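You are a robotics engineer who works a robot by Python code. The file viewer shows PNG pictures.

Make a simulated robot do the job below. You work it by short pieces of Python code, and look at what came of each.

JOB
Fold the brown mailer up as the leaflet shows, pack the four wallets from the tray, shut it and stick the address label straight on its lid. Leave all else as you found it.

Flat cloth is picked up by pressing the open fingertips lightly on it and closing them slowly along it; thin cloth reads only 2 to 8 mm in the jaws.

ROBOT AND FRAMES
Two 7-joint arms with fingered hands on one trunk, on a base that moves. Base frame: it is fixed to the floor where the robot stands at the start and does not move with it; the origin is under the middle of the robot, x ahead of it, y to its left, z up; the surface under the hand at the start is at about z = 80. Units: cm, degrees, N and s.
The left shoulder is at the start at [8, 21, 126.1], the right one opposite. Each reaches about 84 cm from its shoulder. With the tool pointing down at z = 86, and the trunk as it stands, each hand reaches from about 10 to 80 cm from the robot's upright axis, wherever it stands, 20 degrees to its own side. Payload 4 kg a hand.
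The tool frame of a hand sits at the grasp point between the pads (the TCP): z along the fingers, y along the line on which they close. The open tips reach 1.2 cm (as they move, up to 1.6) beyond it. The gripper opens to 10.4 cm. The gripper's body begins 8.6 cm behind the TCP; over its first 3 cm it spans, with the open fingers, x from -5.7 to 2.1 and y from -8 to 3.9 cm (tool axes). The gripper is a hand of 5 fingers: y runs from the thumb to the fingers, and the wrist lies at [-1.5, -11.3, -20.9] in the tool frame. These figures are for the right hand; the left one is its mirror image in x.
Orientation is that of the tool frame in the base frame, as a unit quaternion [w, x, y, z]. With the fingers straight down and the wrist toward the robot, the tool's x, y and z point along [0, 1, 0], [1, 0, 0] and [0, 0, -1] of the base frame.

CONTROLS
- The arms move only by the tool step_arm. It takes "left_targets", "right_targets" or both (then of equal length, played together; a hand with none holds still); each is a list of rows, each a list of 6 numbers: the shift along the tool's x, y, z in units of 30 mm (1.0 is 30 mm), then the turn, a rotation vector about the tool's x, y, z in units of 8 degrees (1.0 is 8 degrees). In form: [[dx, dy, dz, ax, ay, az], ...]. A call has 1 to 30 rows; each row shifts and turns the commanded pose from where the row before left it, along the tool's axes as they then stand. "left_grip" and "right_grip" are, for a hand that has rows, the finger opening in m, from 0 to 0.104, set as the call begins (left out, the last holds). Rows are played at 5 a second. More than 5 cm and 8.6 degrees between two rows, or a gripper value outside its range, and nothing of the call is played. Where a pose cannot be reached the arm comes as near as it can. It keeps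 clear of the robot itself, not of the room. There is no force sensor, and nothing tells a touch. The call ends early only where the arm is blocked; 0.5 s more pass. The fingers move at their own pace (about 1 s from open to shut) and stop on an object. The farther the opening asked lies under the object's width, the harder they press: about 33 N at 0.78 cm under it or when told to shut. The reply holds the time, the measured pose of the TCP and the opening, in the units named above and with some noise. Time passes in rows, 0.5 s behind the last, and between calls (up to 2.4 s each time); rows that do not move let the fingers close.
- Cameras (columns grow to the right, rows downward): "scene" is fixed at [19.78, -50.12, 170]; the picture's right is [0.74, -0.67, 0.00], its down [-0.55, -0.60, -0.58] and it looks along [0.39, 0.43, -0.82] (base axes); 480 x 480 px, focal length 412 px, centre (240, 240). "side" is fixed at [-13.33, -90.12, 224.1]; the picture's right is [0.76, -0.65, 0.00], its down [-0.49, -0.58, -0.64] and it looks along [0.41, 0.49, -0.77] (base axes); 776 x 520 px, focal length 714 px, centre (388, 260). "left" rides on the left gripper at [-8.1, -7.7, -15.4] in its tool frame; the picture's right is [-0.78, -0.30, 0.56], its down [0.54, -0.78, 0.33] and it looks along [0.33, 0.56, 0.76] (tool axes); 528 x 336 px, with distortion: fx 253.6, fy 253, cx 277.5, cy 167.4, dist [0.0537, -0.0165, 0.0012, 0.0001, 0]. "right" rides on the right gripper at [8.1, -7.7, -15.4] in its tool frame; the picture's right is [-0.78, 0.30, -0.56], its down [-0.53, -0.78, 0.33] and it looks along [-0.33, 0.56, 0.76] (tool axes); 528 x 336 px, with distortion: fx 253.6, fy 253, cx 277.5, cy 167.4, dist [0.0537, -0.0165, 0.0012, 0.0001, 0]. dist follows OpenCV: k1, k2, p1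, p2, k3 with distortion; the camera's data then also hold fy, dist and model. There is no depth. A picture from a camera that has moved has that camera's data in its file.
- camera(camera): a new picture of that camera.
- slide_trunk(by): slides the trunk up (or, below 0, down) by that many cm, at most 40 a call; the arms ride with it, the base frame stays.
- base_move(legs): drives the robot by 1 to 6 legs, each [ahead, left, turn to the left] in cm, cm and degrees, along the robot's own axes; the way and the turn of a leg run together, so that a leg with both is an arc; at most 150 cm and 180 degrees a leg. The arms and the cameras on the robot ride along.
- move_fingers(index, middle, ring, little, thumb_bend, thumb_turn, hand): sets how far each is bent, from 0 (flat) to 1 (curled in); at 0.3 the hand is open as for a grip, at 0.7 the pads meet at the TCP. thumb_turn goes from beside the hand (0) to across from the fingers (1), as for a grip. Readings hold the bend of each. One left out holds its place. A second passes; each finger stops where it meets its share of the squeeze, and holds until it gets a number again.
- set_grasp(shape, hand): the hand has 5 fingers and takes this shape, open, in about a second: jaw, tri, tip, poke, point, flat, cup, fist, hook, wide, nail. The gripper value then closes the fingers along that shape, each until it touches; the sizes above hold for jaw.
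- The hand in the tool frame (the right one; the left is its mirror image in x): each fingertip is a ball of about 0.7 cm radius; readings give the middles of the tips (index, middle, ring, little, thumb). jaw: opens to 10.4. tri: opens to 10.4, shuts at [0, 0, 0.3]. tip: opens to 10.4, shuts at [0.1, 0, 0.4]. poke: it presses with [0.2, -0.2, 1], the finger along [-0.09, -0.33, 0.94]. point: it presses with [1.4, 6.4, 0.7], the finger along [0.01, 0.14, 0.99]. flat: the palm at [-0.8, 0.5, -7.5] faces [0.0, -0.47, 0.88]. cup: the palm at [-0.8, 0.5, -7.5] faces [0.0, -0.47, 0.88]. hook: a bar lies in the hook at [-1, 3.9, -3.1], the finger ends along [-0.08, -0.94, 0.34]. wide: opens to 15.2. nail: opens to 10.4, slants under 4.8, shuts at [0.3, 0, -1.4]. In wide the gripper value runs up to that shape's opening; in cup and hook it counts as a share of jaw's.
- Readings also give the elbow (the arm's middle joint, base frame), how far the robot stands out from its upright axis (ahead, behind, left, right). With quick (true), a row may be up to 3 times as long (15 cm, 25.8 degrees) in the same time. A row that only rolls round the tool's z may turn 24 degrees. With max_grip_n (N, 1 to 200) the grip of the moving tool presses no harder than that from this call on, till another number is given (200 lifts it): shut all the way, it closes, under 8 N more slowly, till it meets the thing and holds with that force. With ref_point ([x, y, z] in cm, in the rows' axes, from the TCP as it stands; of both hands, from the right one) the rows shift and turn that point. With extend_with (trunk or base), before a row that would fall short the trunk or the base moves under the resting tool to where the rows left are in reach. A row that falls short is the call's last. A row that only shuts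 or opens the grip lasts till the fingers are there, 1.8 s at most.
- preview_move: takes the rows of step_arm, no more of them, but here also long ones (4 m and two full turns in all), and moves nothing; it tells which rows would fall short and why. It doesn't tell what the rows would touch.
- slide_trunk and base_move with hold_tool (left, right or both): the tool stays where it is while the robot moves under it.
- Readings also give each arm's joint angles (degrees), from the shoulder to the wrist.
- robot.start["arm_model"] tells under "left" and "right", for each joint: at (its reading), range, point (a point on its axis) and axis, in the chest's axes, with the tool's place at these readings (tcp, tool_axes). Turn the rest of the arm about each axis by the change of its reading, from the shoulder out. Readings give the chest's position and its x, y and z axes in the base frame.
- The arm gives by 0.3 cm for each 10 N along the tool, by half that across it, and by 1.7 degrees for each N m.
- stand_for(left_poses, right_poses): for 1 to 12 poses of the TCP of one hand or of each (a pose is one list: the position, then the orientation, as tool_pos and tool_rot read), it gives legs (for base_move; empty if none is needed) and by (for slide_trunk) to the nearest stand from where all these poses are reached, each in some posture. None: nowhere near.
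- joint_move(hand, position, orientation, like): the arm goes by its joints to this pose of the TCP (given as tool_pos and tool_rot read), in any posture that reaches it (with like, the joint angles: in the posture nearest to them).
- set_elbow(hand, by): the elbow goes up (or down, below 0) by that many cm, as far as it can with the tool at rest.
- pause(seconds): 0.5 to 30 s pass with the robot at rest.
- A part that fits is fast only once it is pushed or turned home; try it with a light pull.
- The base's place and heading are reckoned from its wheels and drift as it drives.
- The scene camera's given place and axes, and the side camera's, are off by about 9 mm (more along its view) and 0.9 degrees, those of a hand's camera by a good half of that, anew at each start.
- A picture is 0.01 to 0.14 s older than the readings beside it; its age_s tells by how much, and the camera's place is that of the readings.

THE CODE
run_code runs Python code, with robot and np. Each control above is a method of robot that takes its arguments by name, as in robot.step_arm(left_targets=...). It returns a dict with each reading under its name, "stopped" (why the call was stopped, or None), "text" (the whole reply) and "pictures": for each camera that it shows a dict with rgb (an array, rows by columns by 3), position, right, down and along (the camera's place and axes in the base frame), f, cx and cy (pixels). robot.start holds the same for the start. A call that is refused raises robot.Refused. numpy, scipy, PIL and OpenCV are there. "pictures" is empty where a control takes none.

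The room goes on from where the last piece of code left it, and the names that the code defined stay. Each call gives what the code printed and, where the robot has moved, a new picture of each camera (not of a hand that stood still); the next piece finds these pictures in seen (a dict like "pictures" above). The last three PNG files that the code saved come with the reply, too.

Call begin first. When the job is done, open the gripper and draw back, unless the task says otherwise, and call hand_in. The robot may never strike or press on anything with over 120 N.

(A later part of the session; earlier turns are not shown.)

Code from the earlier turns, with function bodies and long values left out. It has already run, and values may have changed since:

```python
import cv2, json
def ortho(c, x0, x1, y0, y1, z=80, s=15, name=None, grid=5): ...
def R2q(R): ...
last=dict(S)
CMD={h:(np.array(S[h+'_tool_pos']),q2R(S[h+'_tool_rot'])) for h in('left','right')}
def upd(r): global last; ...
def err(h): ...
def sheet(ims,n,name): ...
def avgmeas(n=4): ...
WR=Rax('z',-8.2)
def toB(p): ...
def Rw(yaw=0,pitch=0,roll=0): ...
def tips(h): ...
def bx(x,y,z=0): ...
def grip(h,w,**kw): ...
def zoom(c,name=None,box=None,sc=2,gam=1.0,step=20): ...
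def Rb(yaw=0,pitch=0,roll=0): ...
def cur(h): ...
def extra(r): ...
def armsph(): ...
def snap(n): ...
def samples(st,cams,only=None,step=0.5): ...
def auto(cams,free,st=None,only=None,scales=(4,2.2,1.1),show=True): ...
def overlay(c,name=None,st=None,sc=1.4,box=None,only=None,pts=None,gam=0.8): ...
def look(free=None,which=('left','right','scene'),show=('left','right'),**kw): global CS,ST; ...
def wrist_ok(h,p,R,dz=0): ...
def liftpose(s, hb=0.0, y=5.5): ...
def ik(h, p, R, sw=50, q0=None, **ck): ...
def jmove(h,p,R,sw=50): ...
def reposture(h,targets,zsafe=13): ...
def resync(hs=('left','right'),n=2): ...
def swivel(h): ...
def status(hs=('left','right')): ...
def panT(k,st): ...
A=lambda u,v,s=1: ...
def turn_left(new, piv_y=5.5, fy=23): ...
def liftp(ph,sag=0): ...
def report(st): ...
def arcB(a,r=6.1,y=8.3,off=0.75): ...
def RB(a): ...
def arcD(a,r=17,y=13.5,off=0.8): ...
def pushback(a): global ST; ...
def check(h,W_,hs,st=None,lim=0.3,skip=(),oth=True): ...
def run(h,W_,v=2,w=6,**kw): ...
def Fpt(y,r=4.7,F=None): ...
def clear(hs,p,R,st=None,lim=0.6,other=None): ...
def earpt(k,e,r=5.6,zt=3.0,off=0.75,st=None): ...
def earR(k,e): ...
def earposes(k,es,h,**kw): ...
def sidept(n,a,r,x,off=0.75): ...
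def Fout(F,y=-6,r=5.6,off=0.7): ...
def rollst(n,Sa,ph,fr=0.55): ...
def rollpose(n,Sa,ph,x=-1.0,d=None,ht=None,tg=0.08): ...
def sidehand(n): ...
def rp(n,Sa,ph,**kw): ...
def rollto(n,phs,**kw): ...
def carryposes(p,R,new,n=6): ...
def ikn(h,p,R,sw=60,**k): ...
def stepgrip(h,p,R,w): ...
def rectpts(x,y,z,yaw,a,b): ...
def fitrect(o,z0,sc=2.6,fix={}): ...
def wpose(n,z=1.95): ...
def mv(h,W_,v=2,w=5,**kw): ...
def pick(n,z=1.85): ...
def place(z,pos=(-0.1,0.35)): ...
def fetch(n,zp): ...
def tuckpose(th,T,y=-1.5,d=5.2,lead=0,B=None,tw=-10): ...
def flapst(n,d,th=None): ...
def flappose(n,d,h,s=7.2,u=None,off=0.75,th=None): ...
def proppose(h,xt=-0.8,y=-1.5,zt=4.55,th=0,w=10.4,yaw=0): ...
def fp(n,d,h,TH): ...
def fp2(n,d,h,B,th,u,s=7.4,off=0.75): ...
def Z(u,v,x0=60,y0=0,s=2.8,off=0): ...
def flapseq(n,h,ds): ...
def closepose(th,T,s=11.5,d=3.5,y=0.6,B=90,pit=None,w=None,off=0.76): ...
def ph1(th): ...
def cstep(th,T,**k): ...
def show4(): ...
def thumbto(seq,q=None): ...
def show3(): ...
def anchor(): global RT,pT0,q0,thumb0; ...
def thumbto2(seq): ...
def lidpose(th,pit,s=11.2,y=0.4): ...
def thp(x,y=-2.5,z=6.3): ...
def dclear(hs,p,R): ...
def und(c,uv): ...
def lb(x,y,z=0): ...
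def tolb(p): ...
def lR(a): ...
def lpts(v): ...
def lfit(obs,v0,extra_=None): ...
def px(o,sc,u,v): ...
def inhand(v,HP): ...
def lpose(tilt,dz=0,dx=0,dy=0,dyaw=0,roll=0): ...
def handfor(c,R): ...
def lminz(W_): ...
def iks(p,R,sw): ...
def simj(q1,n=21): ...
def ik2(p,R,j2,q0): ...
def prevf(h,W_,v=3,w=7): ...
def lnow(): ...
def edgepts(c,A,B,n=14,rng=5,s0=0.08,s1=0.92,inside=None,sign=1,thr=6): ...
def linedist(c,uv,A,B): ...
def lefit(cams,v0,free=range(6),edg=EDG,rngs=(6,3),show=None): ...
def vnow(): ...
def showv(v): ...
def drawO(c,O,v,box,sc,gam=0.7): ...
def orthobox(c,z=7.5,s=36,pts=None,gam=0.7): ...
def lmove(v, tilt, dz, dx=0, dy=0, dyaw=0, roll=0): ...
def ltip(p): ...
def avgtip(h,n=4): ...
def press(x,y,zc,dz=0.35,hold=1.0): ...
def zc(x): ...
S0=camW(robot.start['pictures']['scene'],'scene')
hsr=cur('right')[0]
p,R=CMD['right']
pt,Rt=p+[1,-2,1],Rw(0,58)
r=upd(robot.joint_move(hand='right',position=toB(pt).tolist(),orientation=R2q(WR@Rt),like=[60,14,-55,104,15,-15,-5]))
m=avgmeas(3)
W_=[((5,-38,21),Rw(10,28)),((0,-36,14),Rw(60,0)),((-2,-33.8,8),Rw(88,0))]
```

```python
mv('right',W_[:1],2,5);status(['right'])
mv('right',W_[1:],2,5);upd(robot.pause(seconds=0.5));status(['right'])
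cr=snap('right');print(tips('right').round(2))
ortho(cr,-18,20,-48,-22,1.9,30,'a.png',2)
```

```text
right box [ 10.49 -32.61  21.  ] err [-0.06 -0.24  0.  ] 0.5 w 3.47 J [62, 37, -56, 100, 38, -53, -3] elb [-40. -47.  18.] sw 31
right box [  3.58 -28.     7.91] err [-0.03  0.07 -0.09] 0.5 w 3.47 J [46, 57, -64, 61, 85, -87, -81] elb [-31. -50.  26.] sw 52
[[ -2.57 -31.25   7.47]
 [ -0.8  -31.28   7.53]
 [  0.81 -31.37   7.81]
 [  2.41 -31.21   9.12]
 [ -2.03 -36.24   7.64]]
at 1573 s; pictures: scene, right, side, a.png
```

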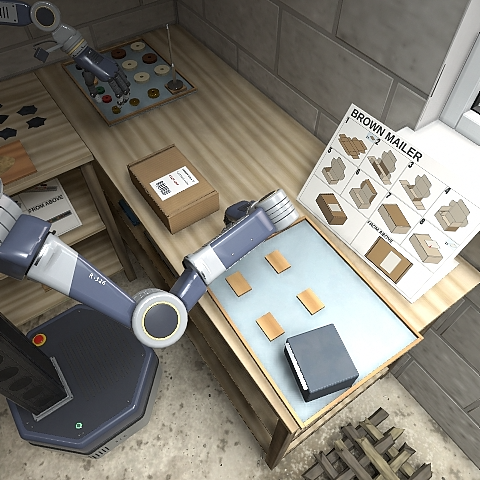

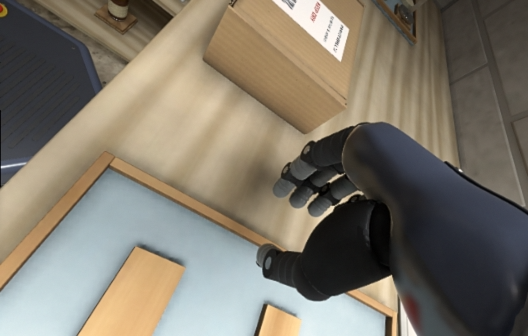

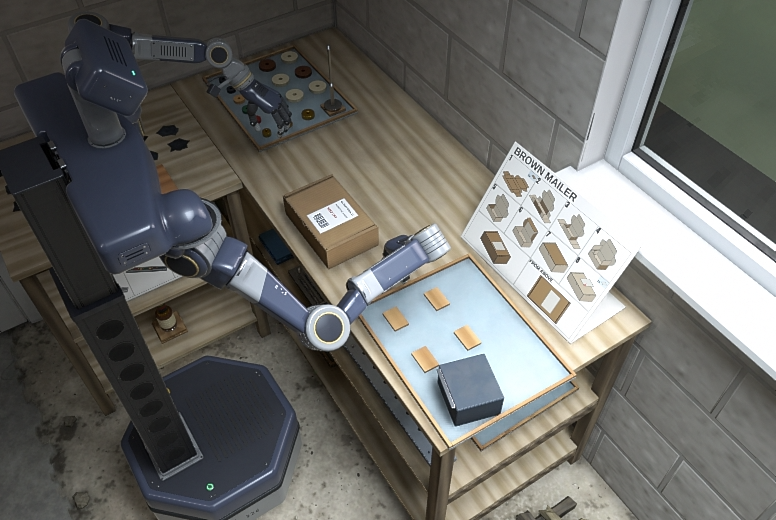

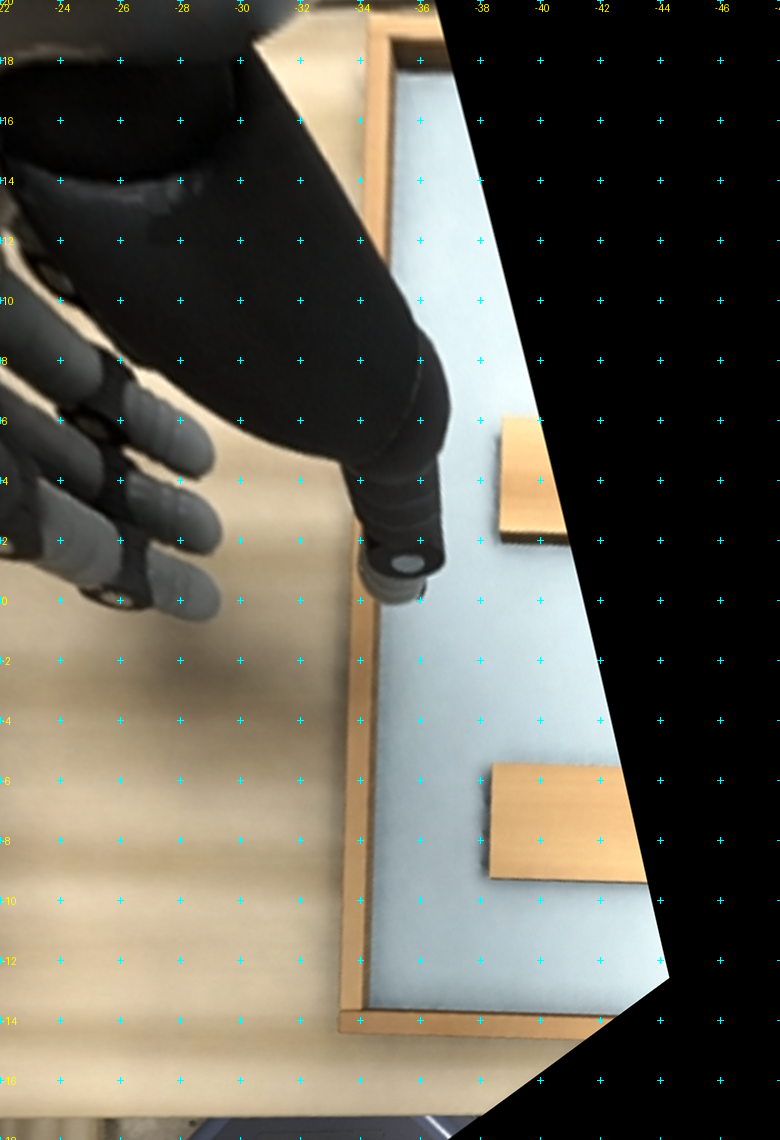

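```python
R=Rw(88,0)
mv('right',[((-2,-34.05,4),R)],1,3);mv('right',[((-2,-34.05,2.15),R)],0.4,3);upd(robot.pause(seconds=0.5));print(tips('right').round(2),err('right'))
grip('right',1.3,max_grip_n=18);grip('right',0,max_grip_n=18);upd(robot.pause(seconds=0.5));print(last['right_grip_width'])
mv('right',[((-3.55,-32.15,2.15),Rw(90,0))],0.15,0.5);upd(robot.pause(seconds=0.5));print(err('right'),last['right_grip_width'])
grip('right',3.0);upd(robot.pause(seconds=0.5))
mv('right',[((-3.55,-32.15,10),Rw(90,0))],1,3)
S1=snap('scene')
sheet([ortho(c,-22,28,-82,-24,1.9,16,None,5) for c in (S0,S1)],2,'b.png')
```

```text
[[ -2.53 -31.71   1.71]
 [ -0.76 -31.74   1.77]
 [  0.85 -31.83   2.05]
 [  2.45 -31.67   3.36]
 [ -1.99 -36.7    1.88]] (array([ 0.01, -0.14,  0.  ]), 0.5)
0.53
(array([ 0.31, -0.78,  0.21]), 1.3) 0.25
at 1588 s; pictures: scene, right, side, b.png
```

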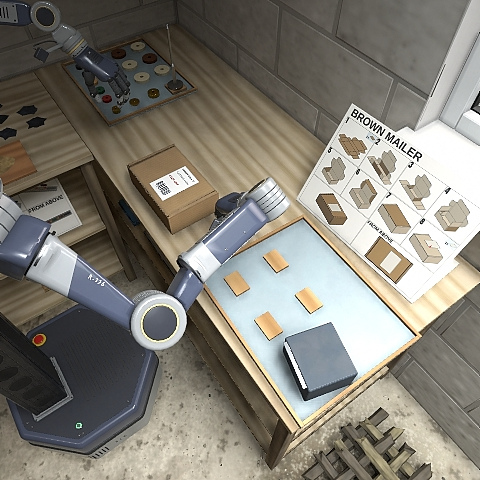

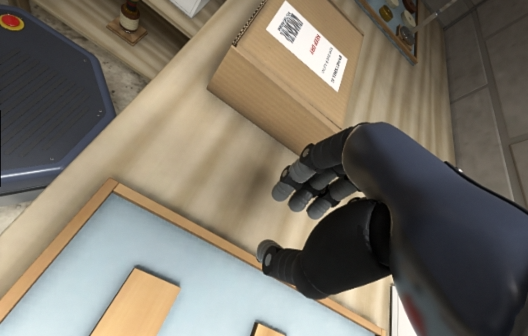

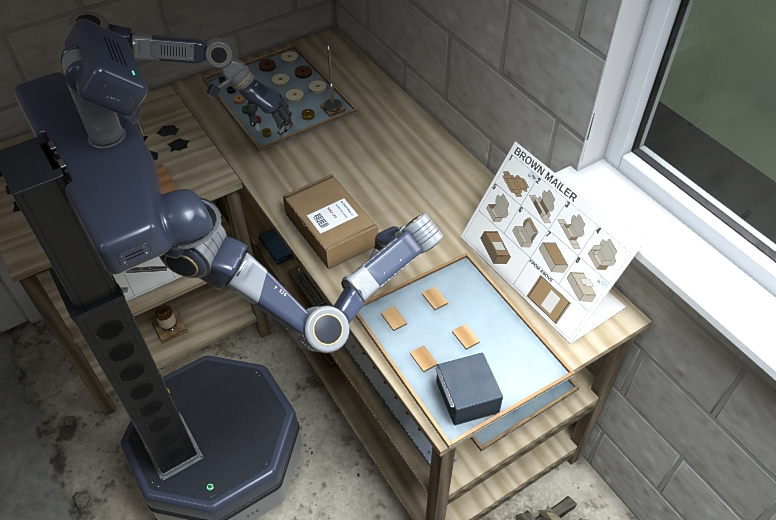

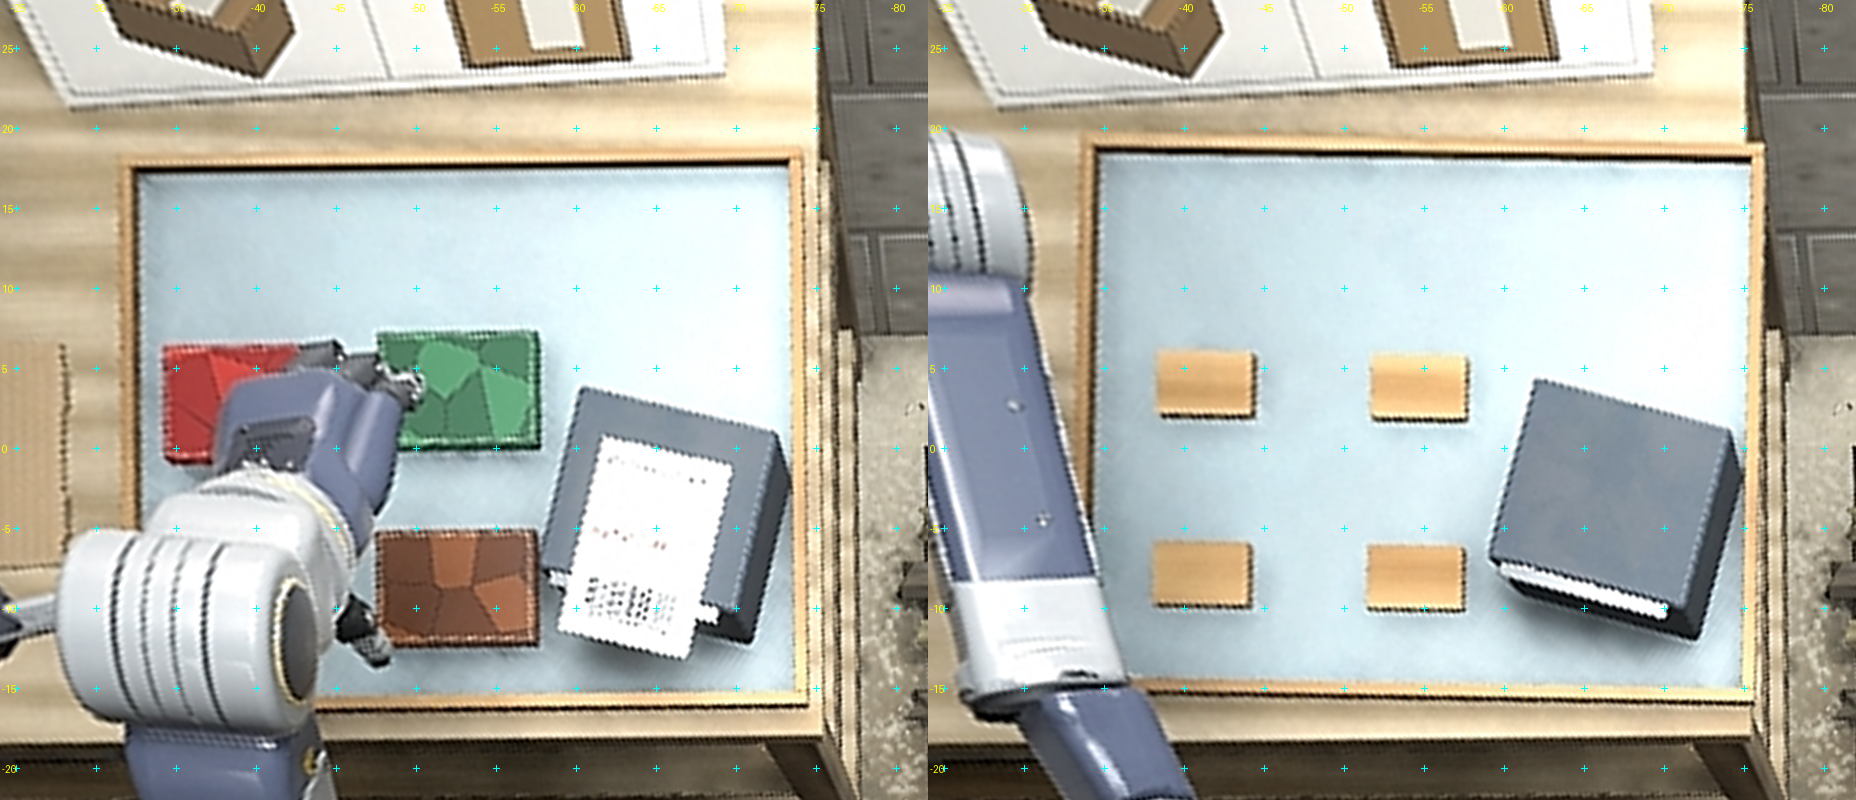

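```python
R=Rw(88.5,0)
mv('right',[((2,-33.7,6),R)],1,3);mv('right',[((2,-33.7,2.1),R)],0.4,3);upd(robot.pause(seconds=0.5));print(tips('right').round(2),err('right'))
grip('right',1.3,max_grip_n=30);grip('right',0,max_grip_n=30);upd(robot.pause(seconds=0.5));print(last['right_grip_width'])
for s in (0.6,1.0):
    mv('right',[(np.array([2,-33.7,2.1])+s*np.array([-2.0,2.9,0]),Rw(88.5+2*s,0))],0.15,0.5);upd(robot.pause(seconds=0.5));print(err('right'),last['right_grip_width'],tips('right')[[1,4]].round(2))
S1=snap('scene')
sheet([ortho(c,-22,28,-82,-24,1.9,16,None,5) for c in (S0,S1)],2,'b.png')
```

```text
[[  1.69 -31.62   1.56]
 [  3.37 -31.63   1.61]
 [  4.85 -31.62   2.  ]
 [  6.48 -31.55   3.27]
 [  2.13 -36.09   1.71]] (array([ 0.17, -0.13, -0.08]), 0.6)
0.3
(array([ 0.37, -1.04,  0.28]), 1.3) 0.11 [[  2.24 -32.39   2.31]
 [  1.59 -33.42   2.15]]
(array([ 0.41, -0.98,  0.25]), 1.1) 0.02 [[  1.44 -31.34   2.33]
 [  0.72 -32.2    2.19]]
at 1603 s; pictures: scene, right, side, b.png
```

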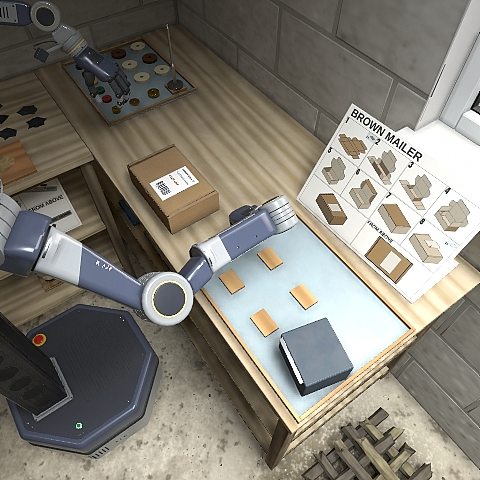

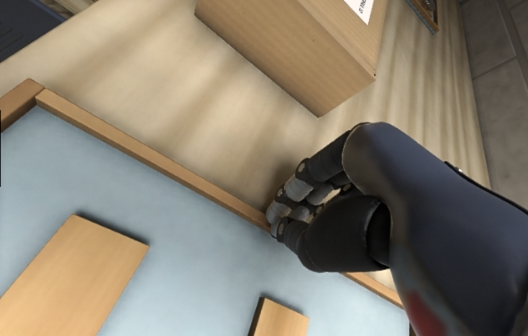

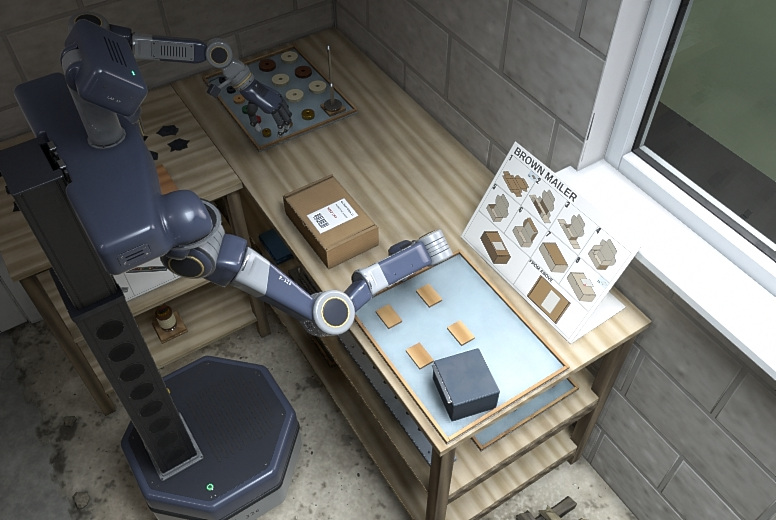

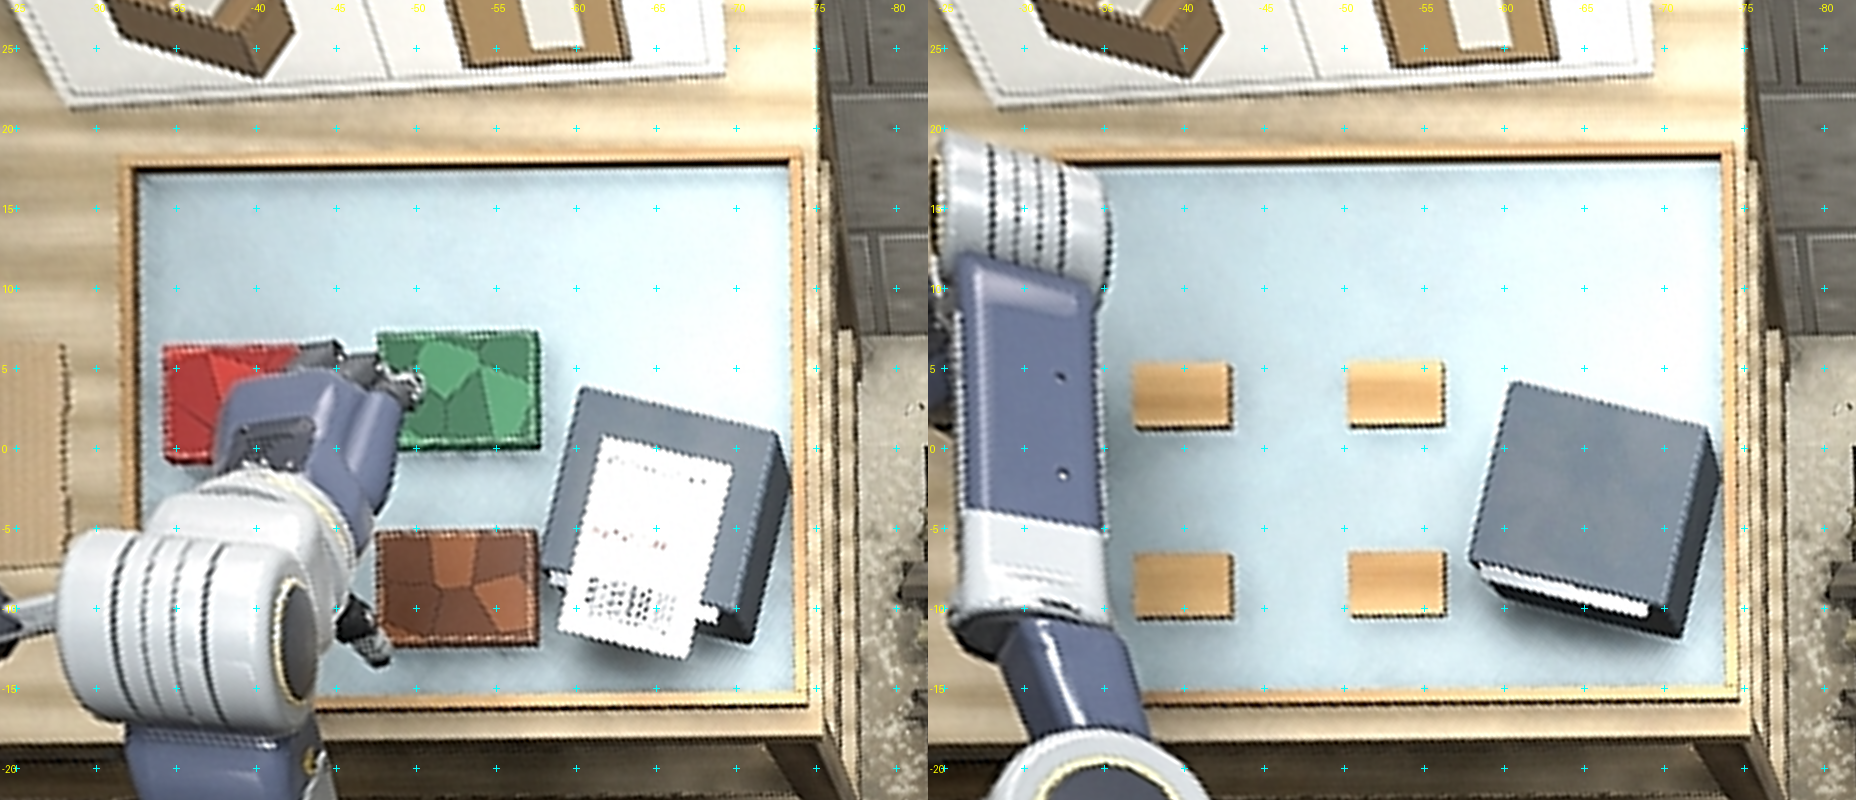

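```python
p,R=CMD['right']
mv('right',[(p+[0.35,-0.85,0.3],R)],0.3,2)
grip('right',3.5);upd(robot.pause(seconds=0.5))
mv('right',[(p+[0.35,-0.85,9],R)],1,3)
W_=[((-6,-22,20),Rw(70,0))]
print(check('right',W_,hsr));mv('right',W_,2,5);upd(robot.pause(seconds=0.5));F1=snap('right')
W_=[((-10,-14,24),Rw(25,5))]
print(check('right',W_,hsr));mv('right',W_,2,5);upd(robot.pause(seconds=0.5));F2=snap('right');F3=snap('left');status()
sheet([zoom(F1,box=(60,0,380,280),sc=3,gam=0.7),zoom(F2,box=(20,0,340,280),sc=3,gam=0.7),zoom(F3,box=(250,0,480,200),sc=4,gam=0.6),orthobox(F2,7.4)],2,'a.png')
```

```text
0
0
left box [-3.76 23.83 20.07] err [ 0.25 -0.17  0.07] 0.5 w 5.03 J [76, 98, -102, 100, 120, -46, -40] elb [-43.  40.  48.] sw 104
right box [-4.   -8.19 23.81] err [ 0.09 -0.04 -0.19] 0.5 w 3.52 J [31, 60, -67, 118, 38, -92, 41] elb [-26. -46.  27.] sw 53
at 1614 s; pictures: scene, right, side, a.png
```

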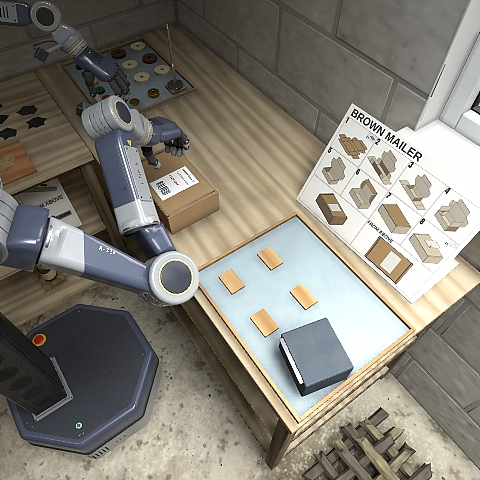

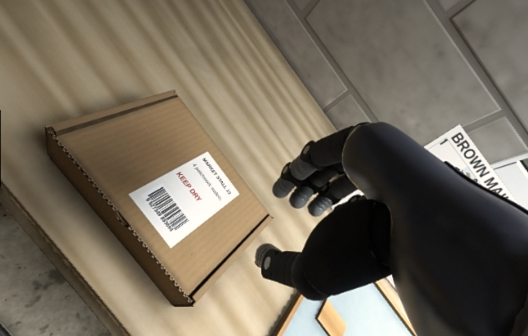

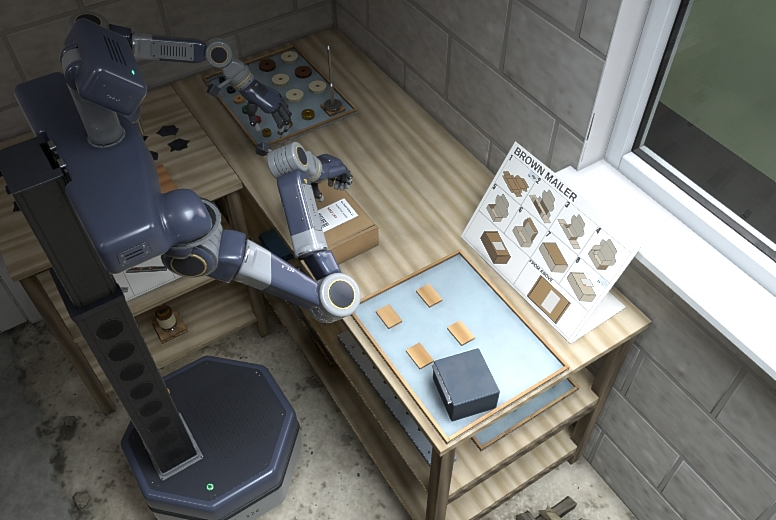

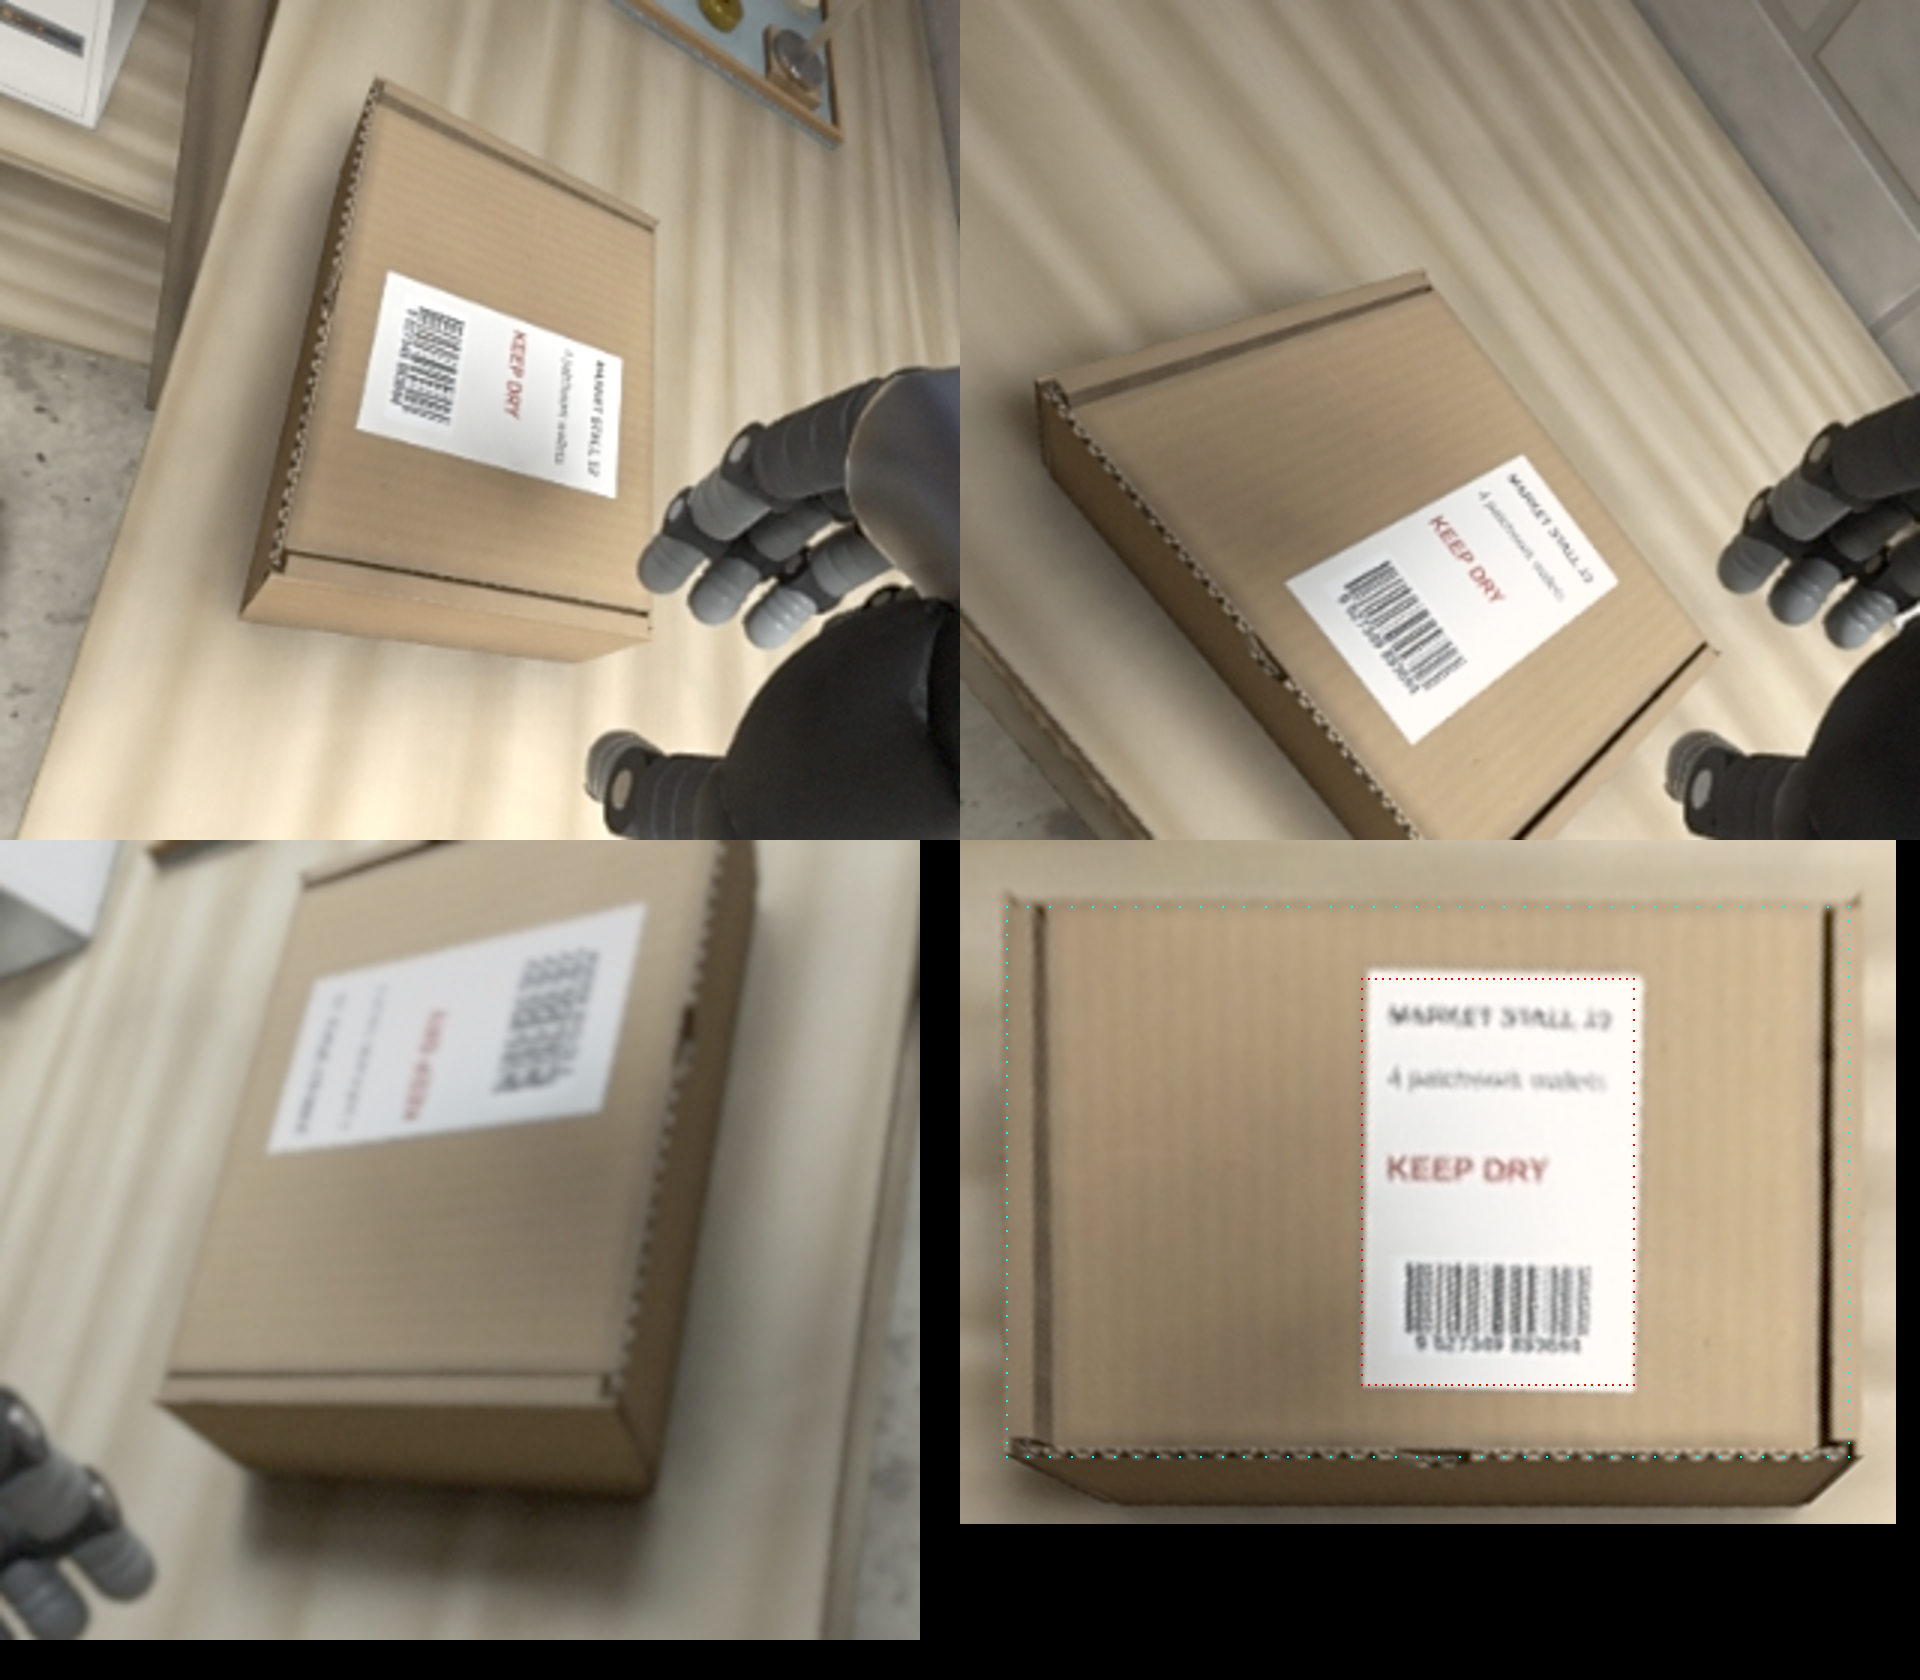

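```python
W_=[((-8,-36,26),Rw(15,10)),((-12,-50,28),Rw(0,10))]
print(check('right',W_,hsr));mv('right',W_,2,5)
W_=[(bx(-8,28,26),Rb(-40,0))]
print(check('left',W_,cur('left')[0]));mv('left',W_,2,5)
grip('right',10.4,max_grip_n=200);grip('left',10.4,max_grip_n=200)
Sa=snap('scene');upd(robot.pause(seconds=15));S1=snap('scene');D1=snap('side');status()
d=np.abs(S1['rgb'].astype(float)-Sa['rgb']).mean(2);print('box region change',cv2.GaussianBlur(d,(0,0),1.5)[135:240,120:230].max().round(1))
sheet([zoom(S0,sc=2,gam=0.7),zoom(S1,sc=2,gam=0.7)],2,'a.png')
```

```text
0
0
left box [-7.94 28.08 26.39] err [0.06 0.08 0.39] 0.7 w 10.31 J [90, 103, -91, 106, 120, -53, -32] elb [-51.  40.  50.] sw 101
right box [ -6.78 -44.07  27.84] err [-0.15  0.05 -0.16] 0.6 w 9.7 J [88, 53, -51, 116, 59, -88, 3] elb [-48. -55.  24.] sw 39
box region change 4.3
at 1643 s; pictures: scene, right, left, side, a.png
```

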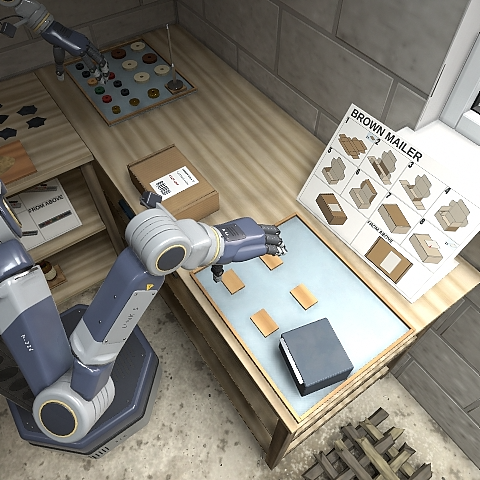

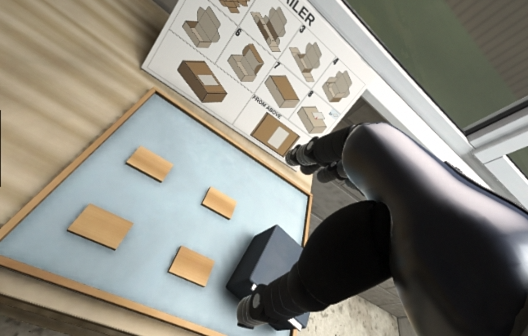

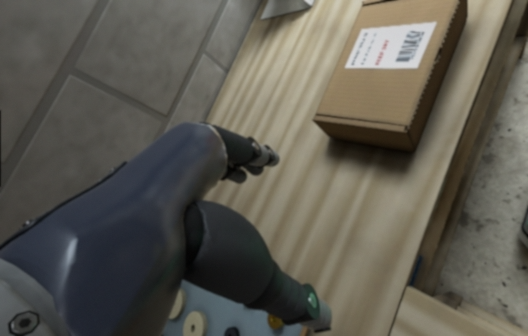

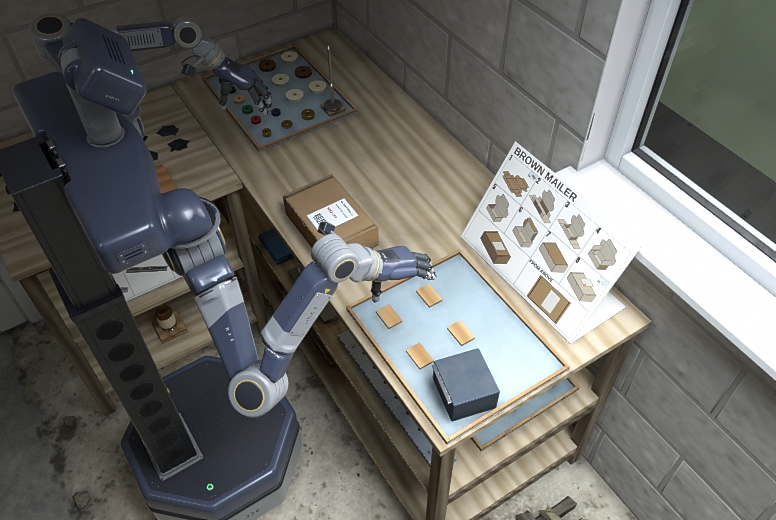

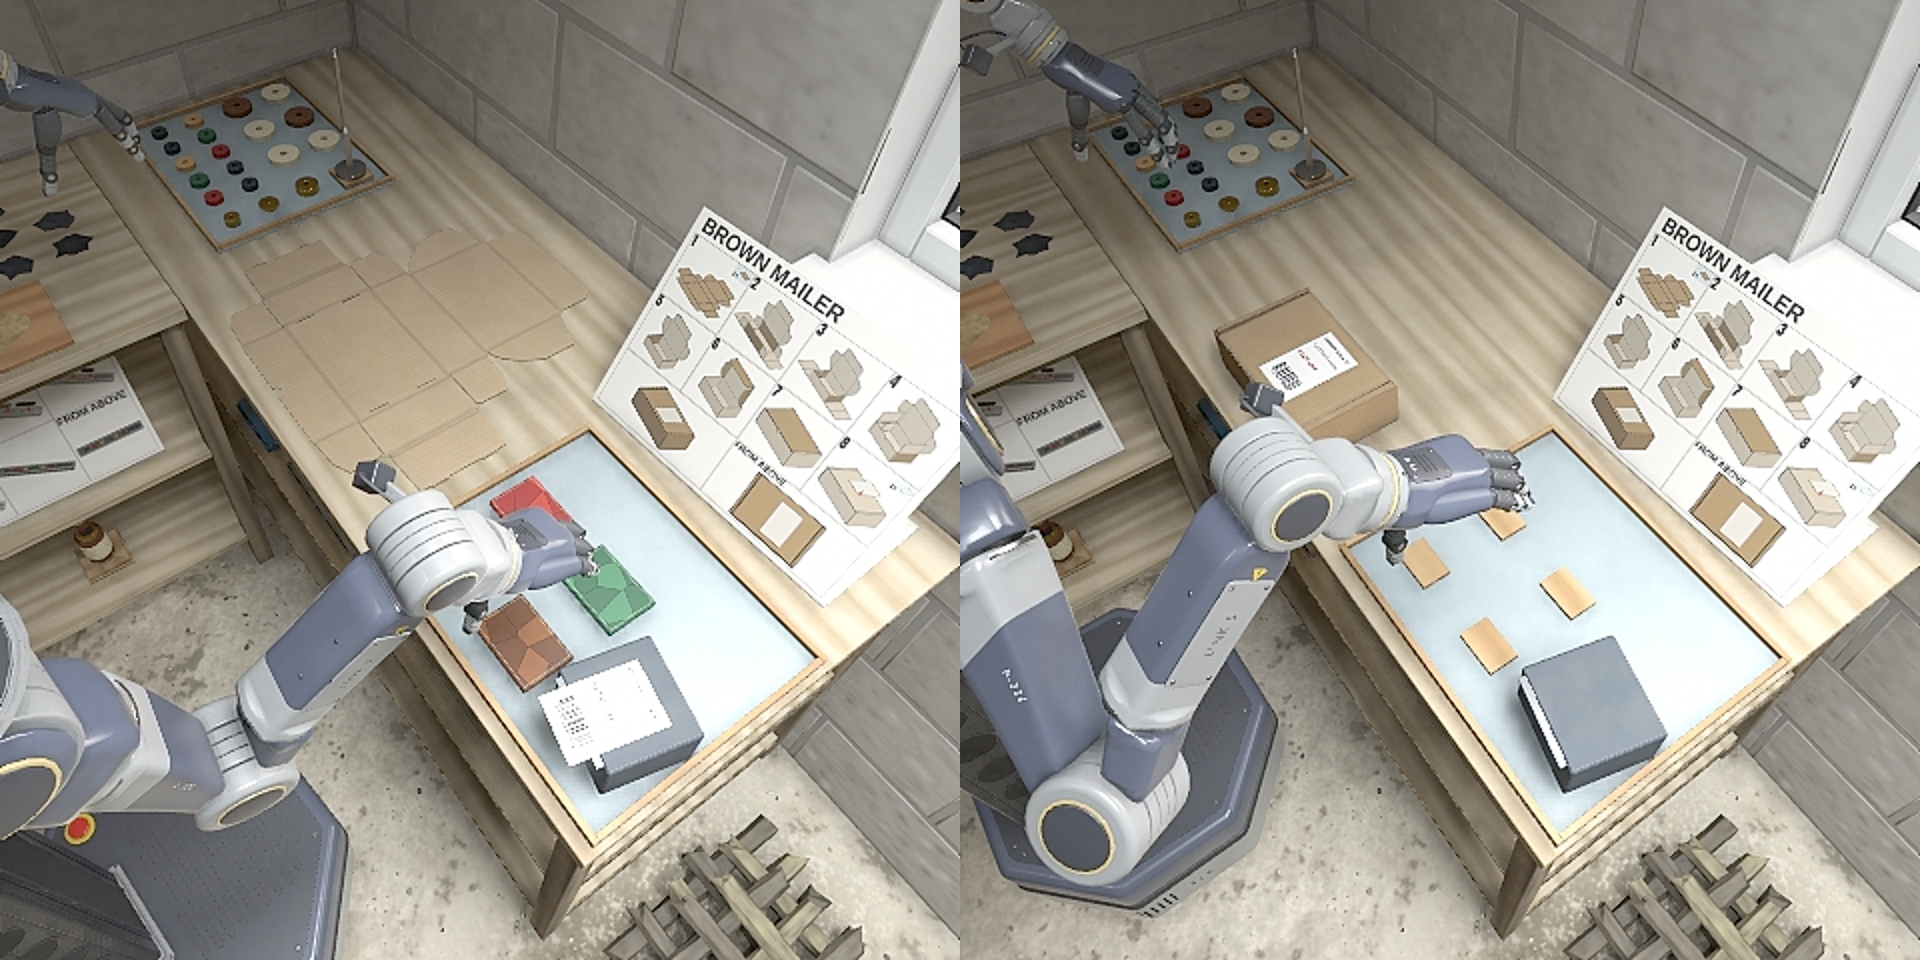

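Request:
hand_in()

```text
Handed in.
```

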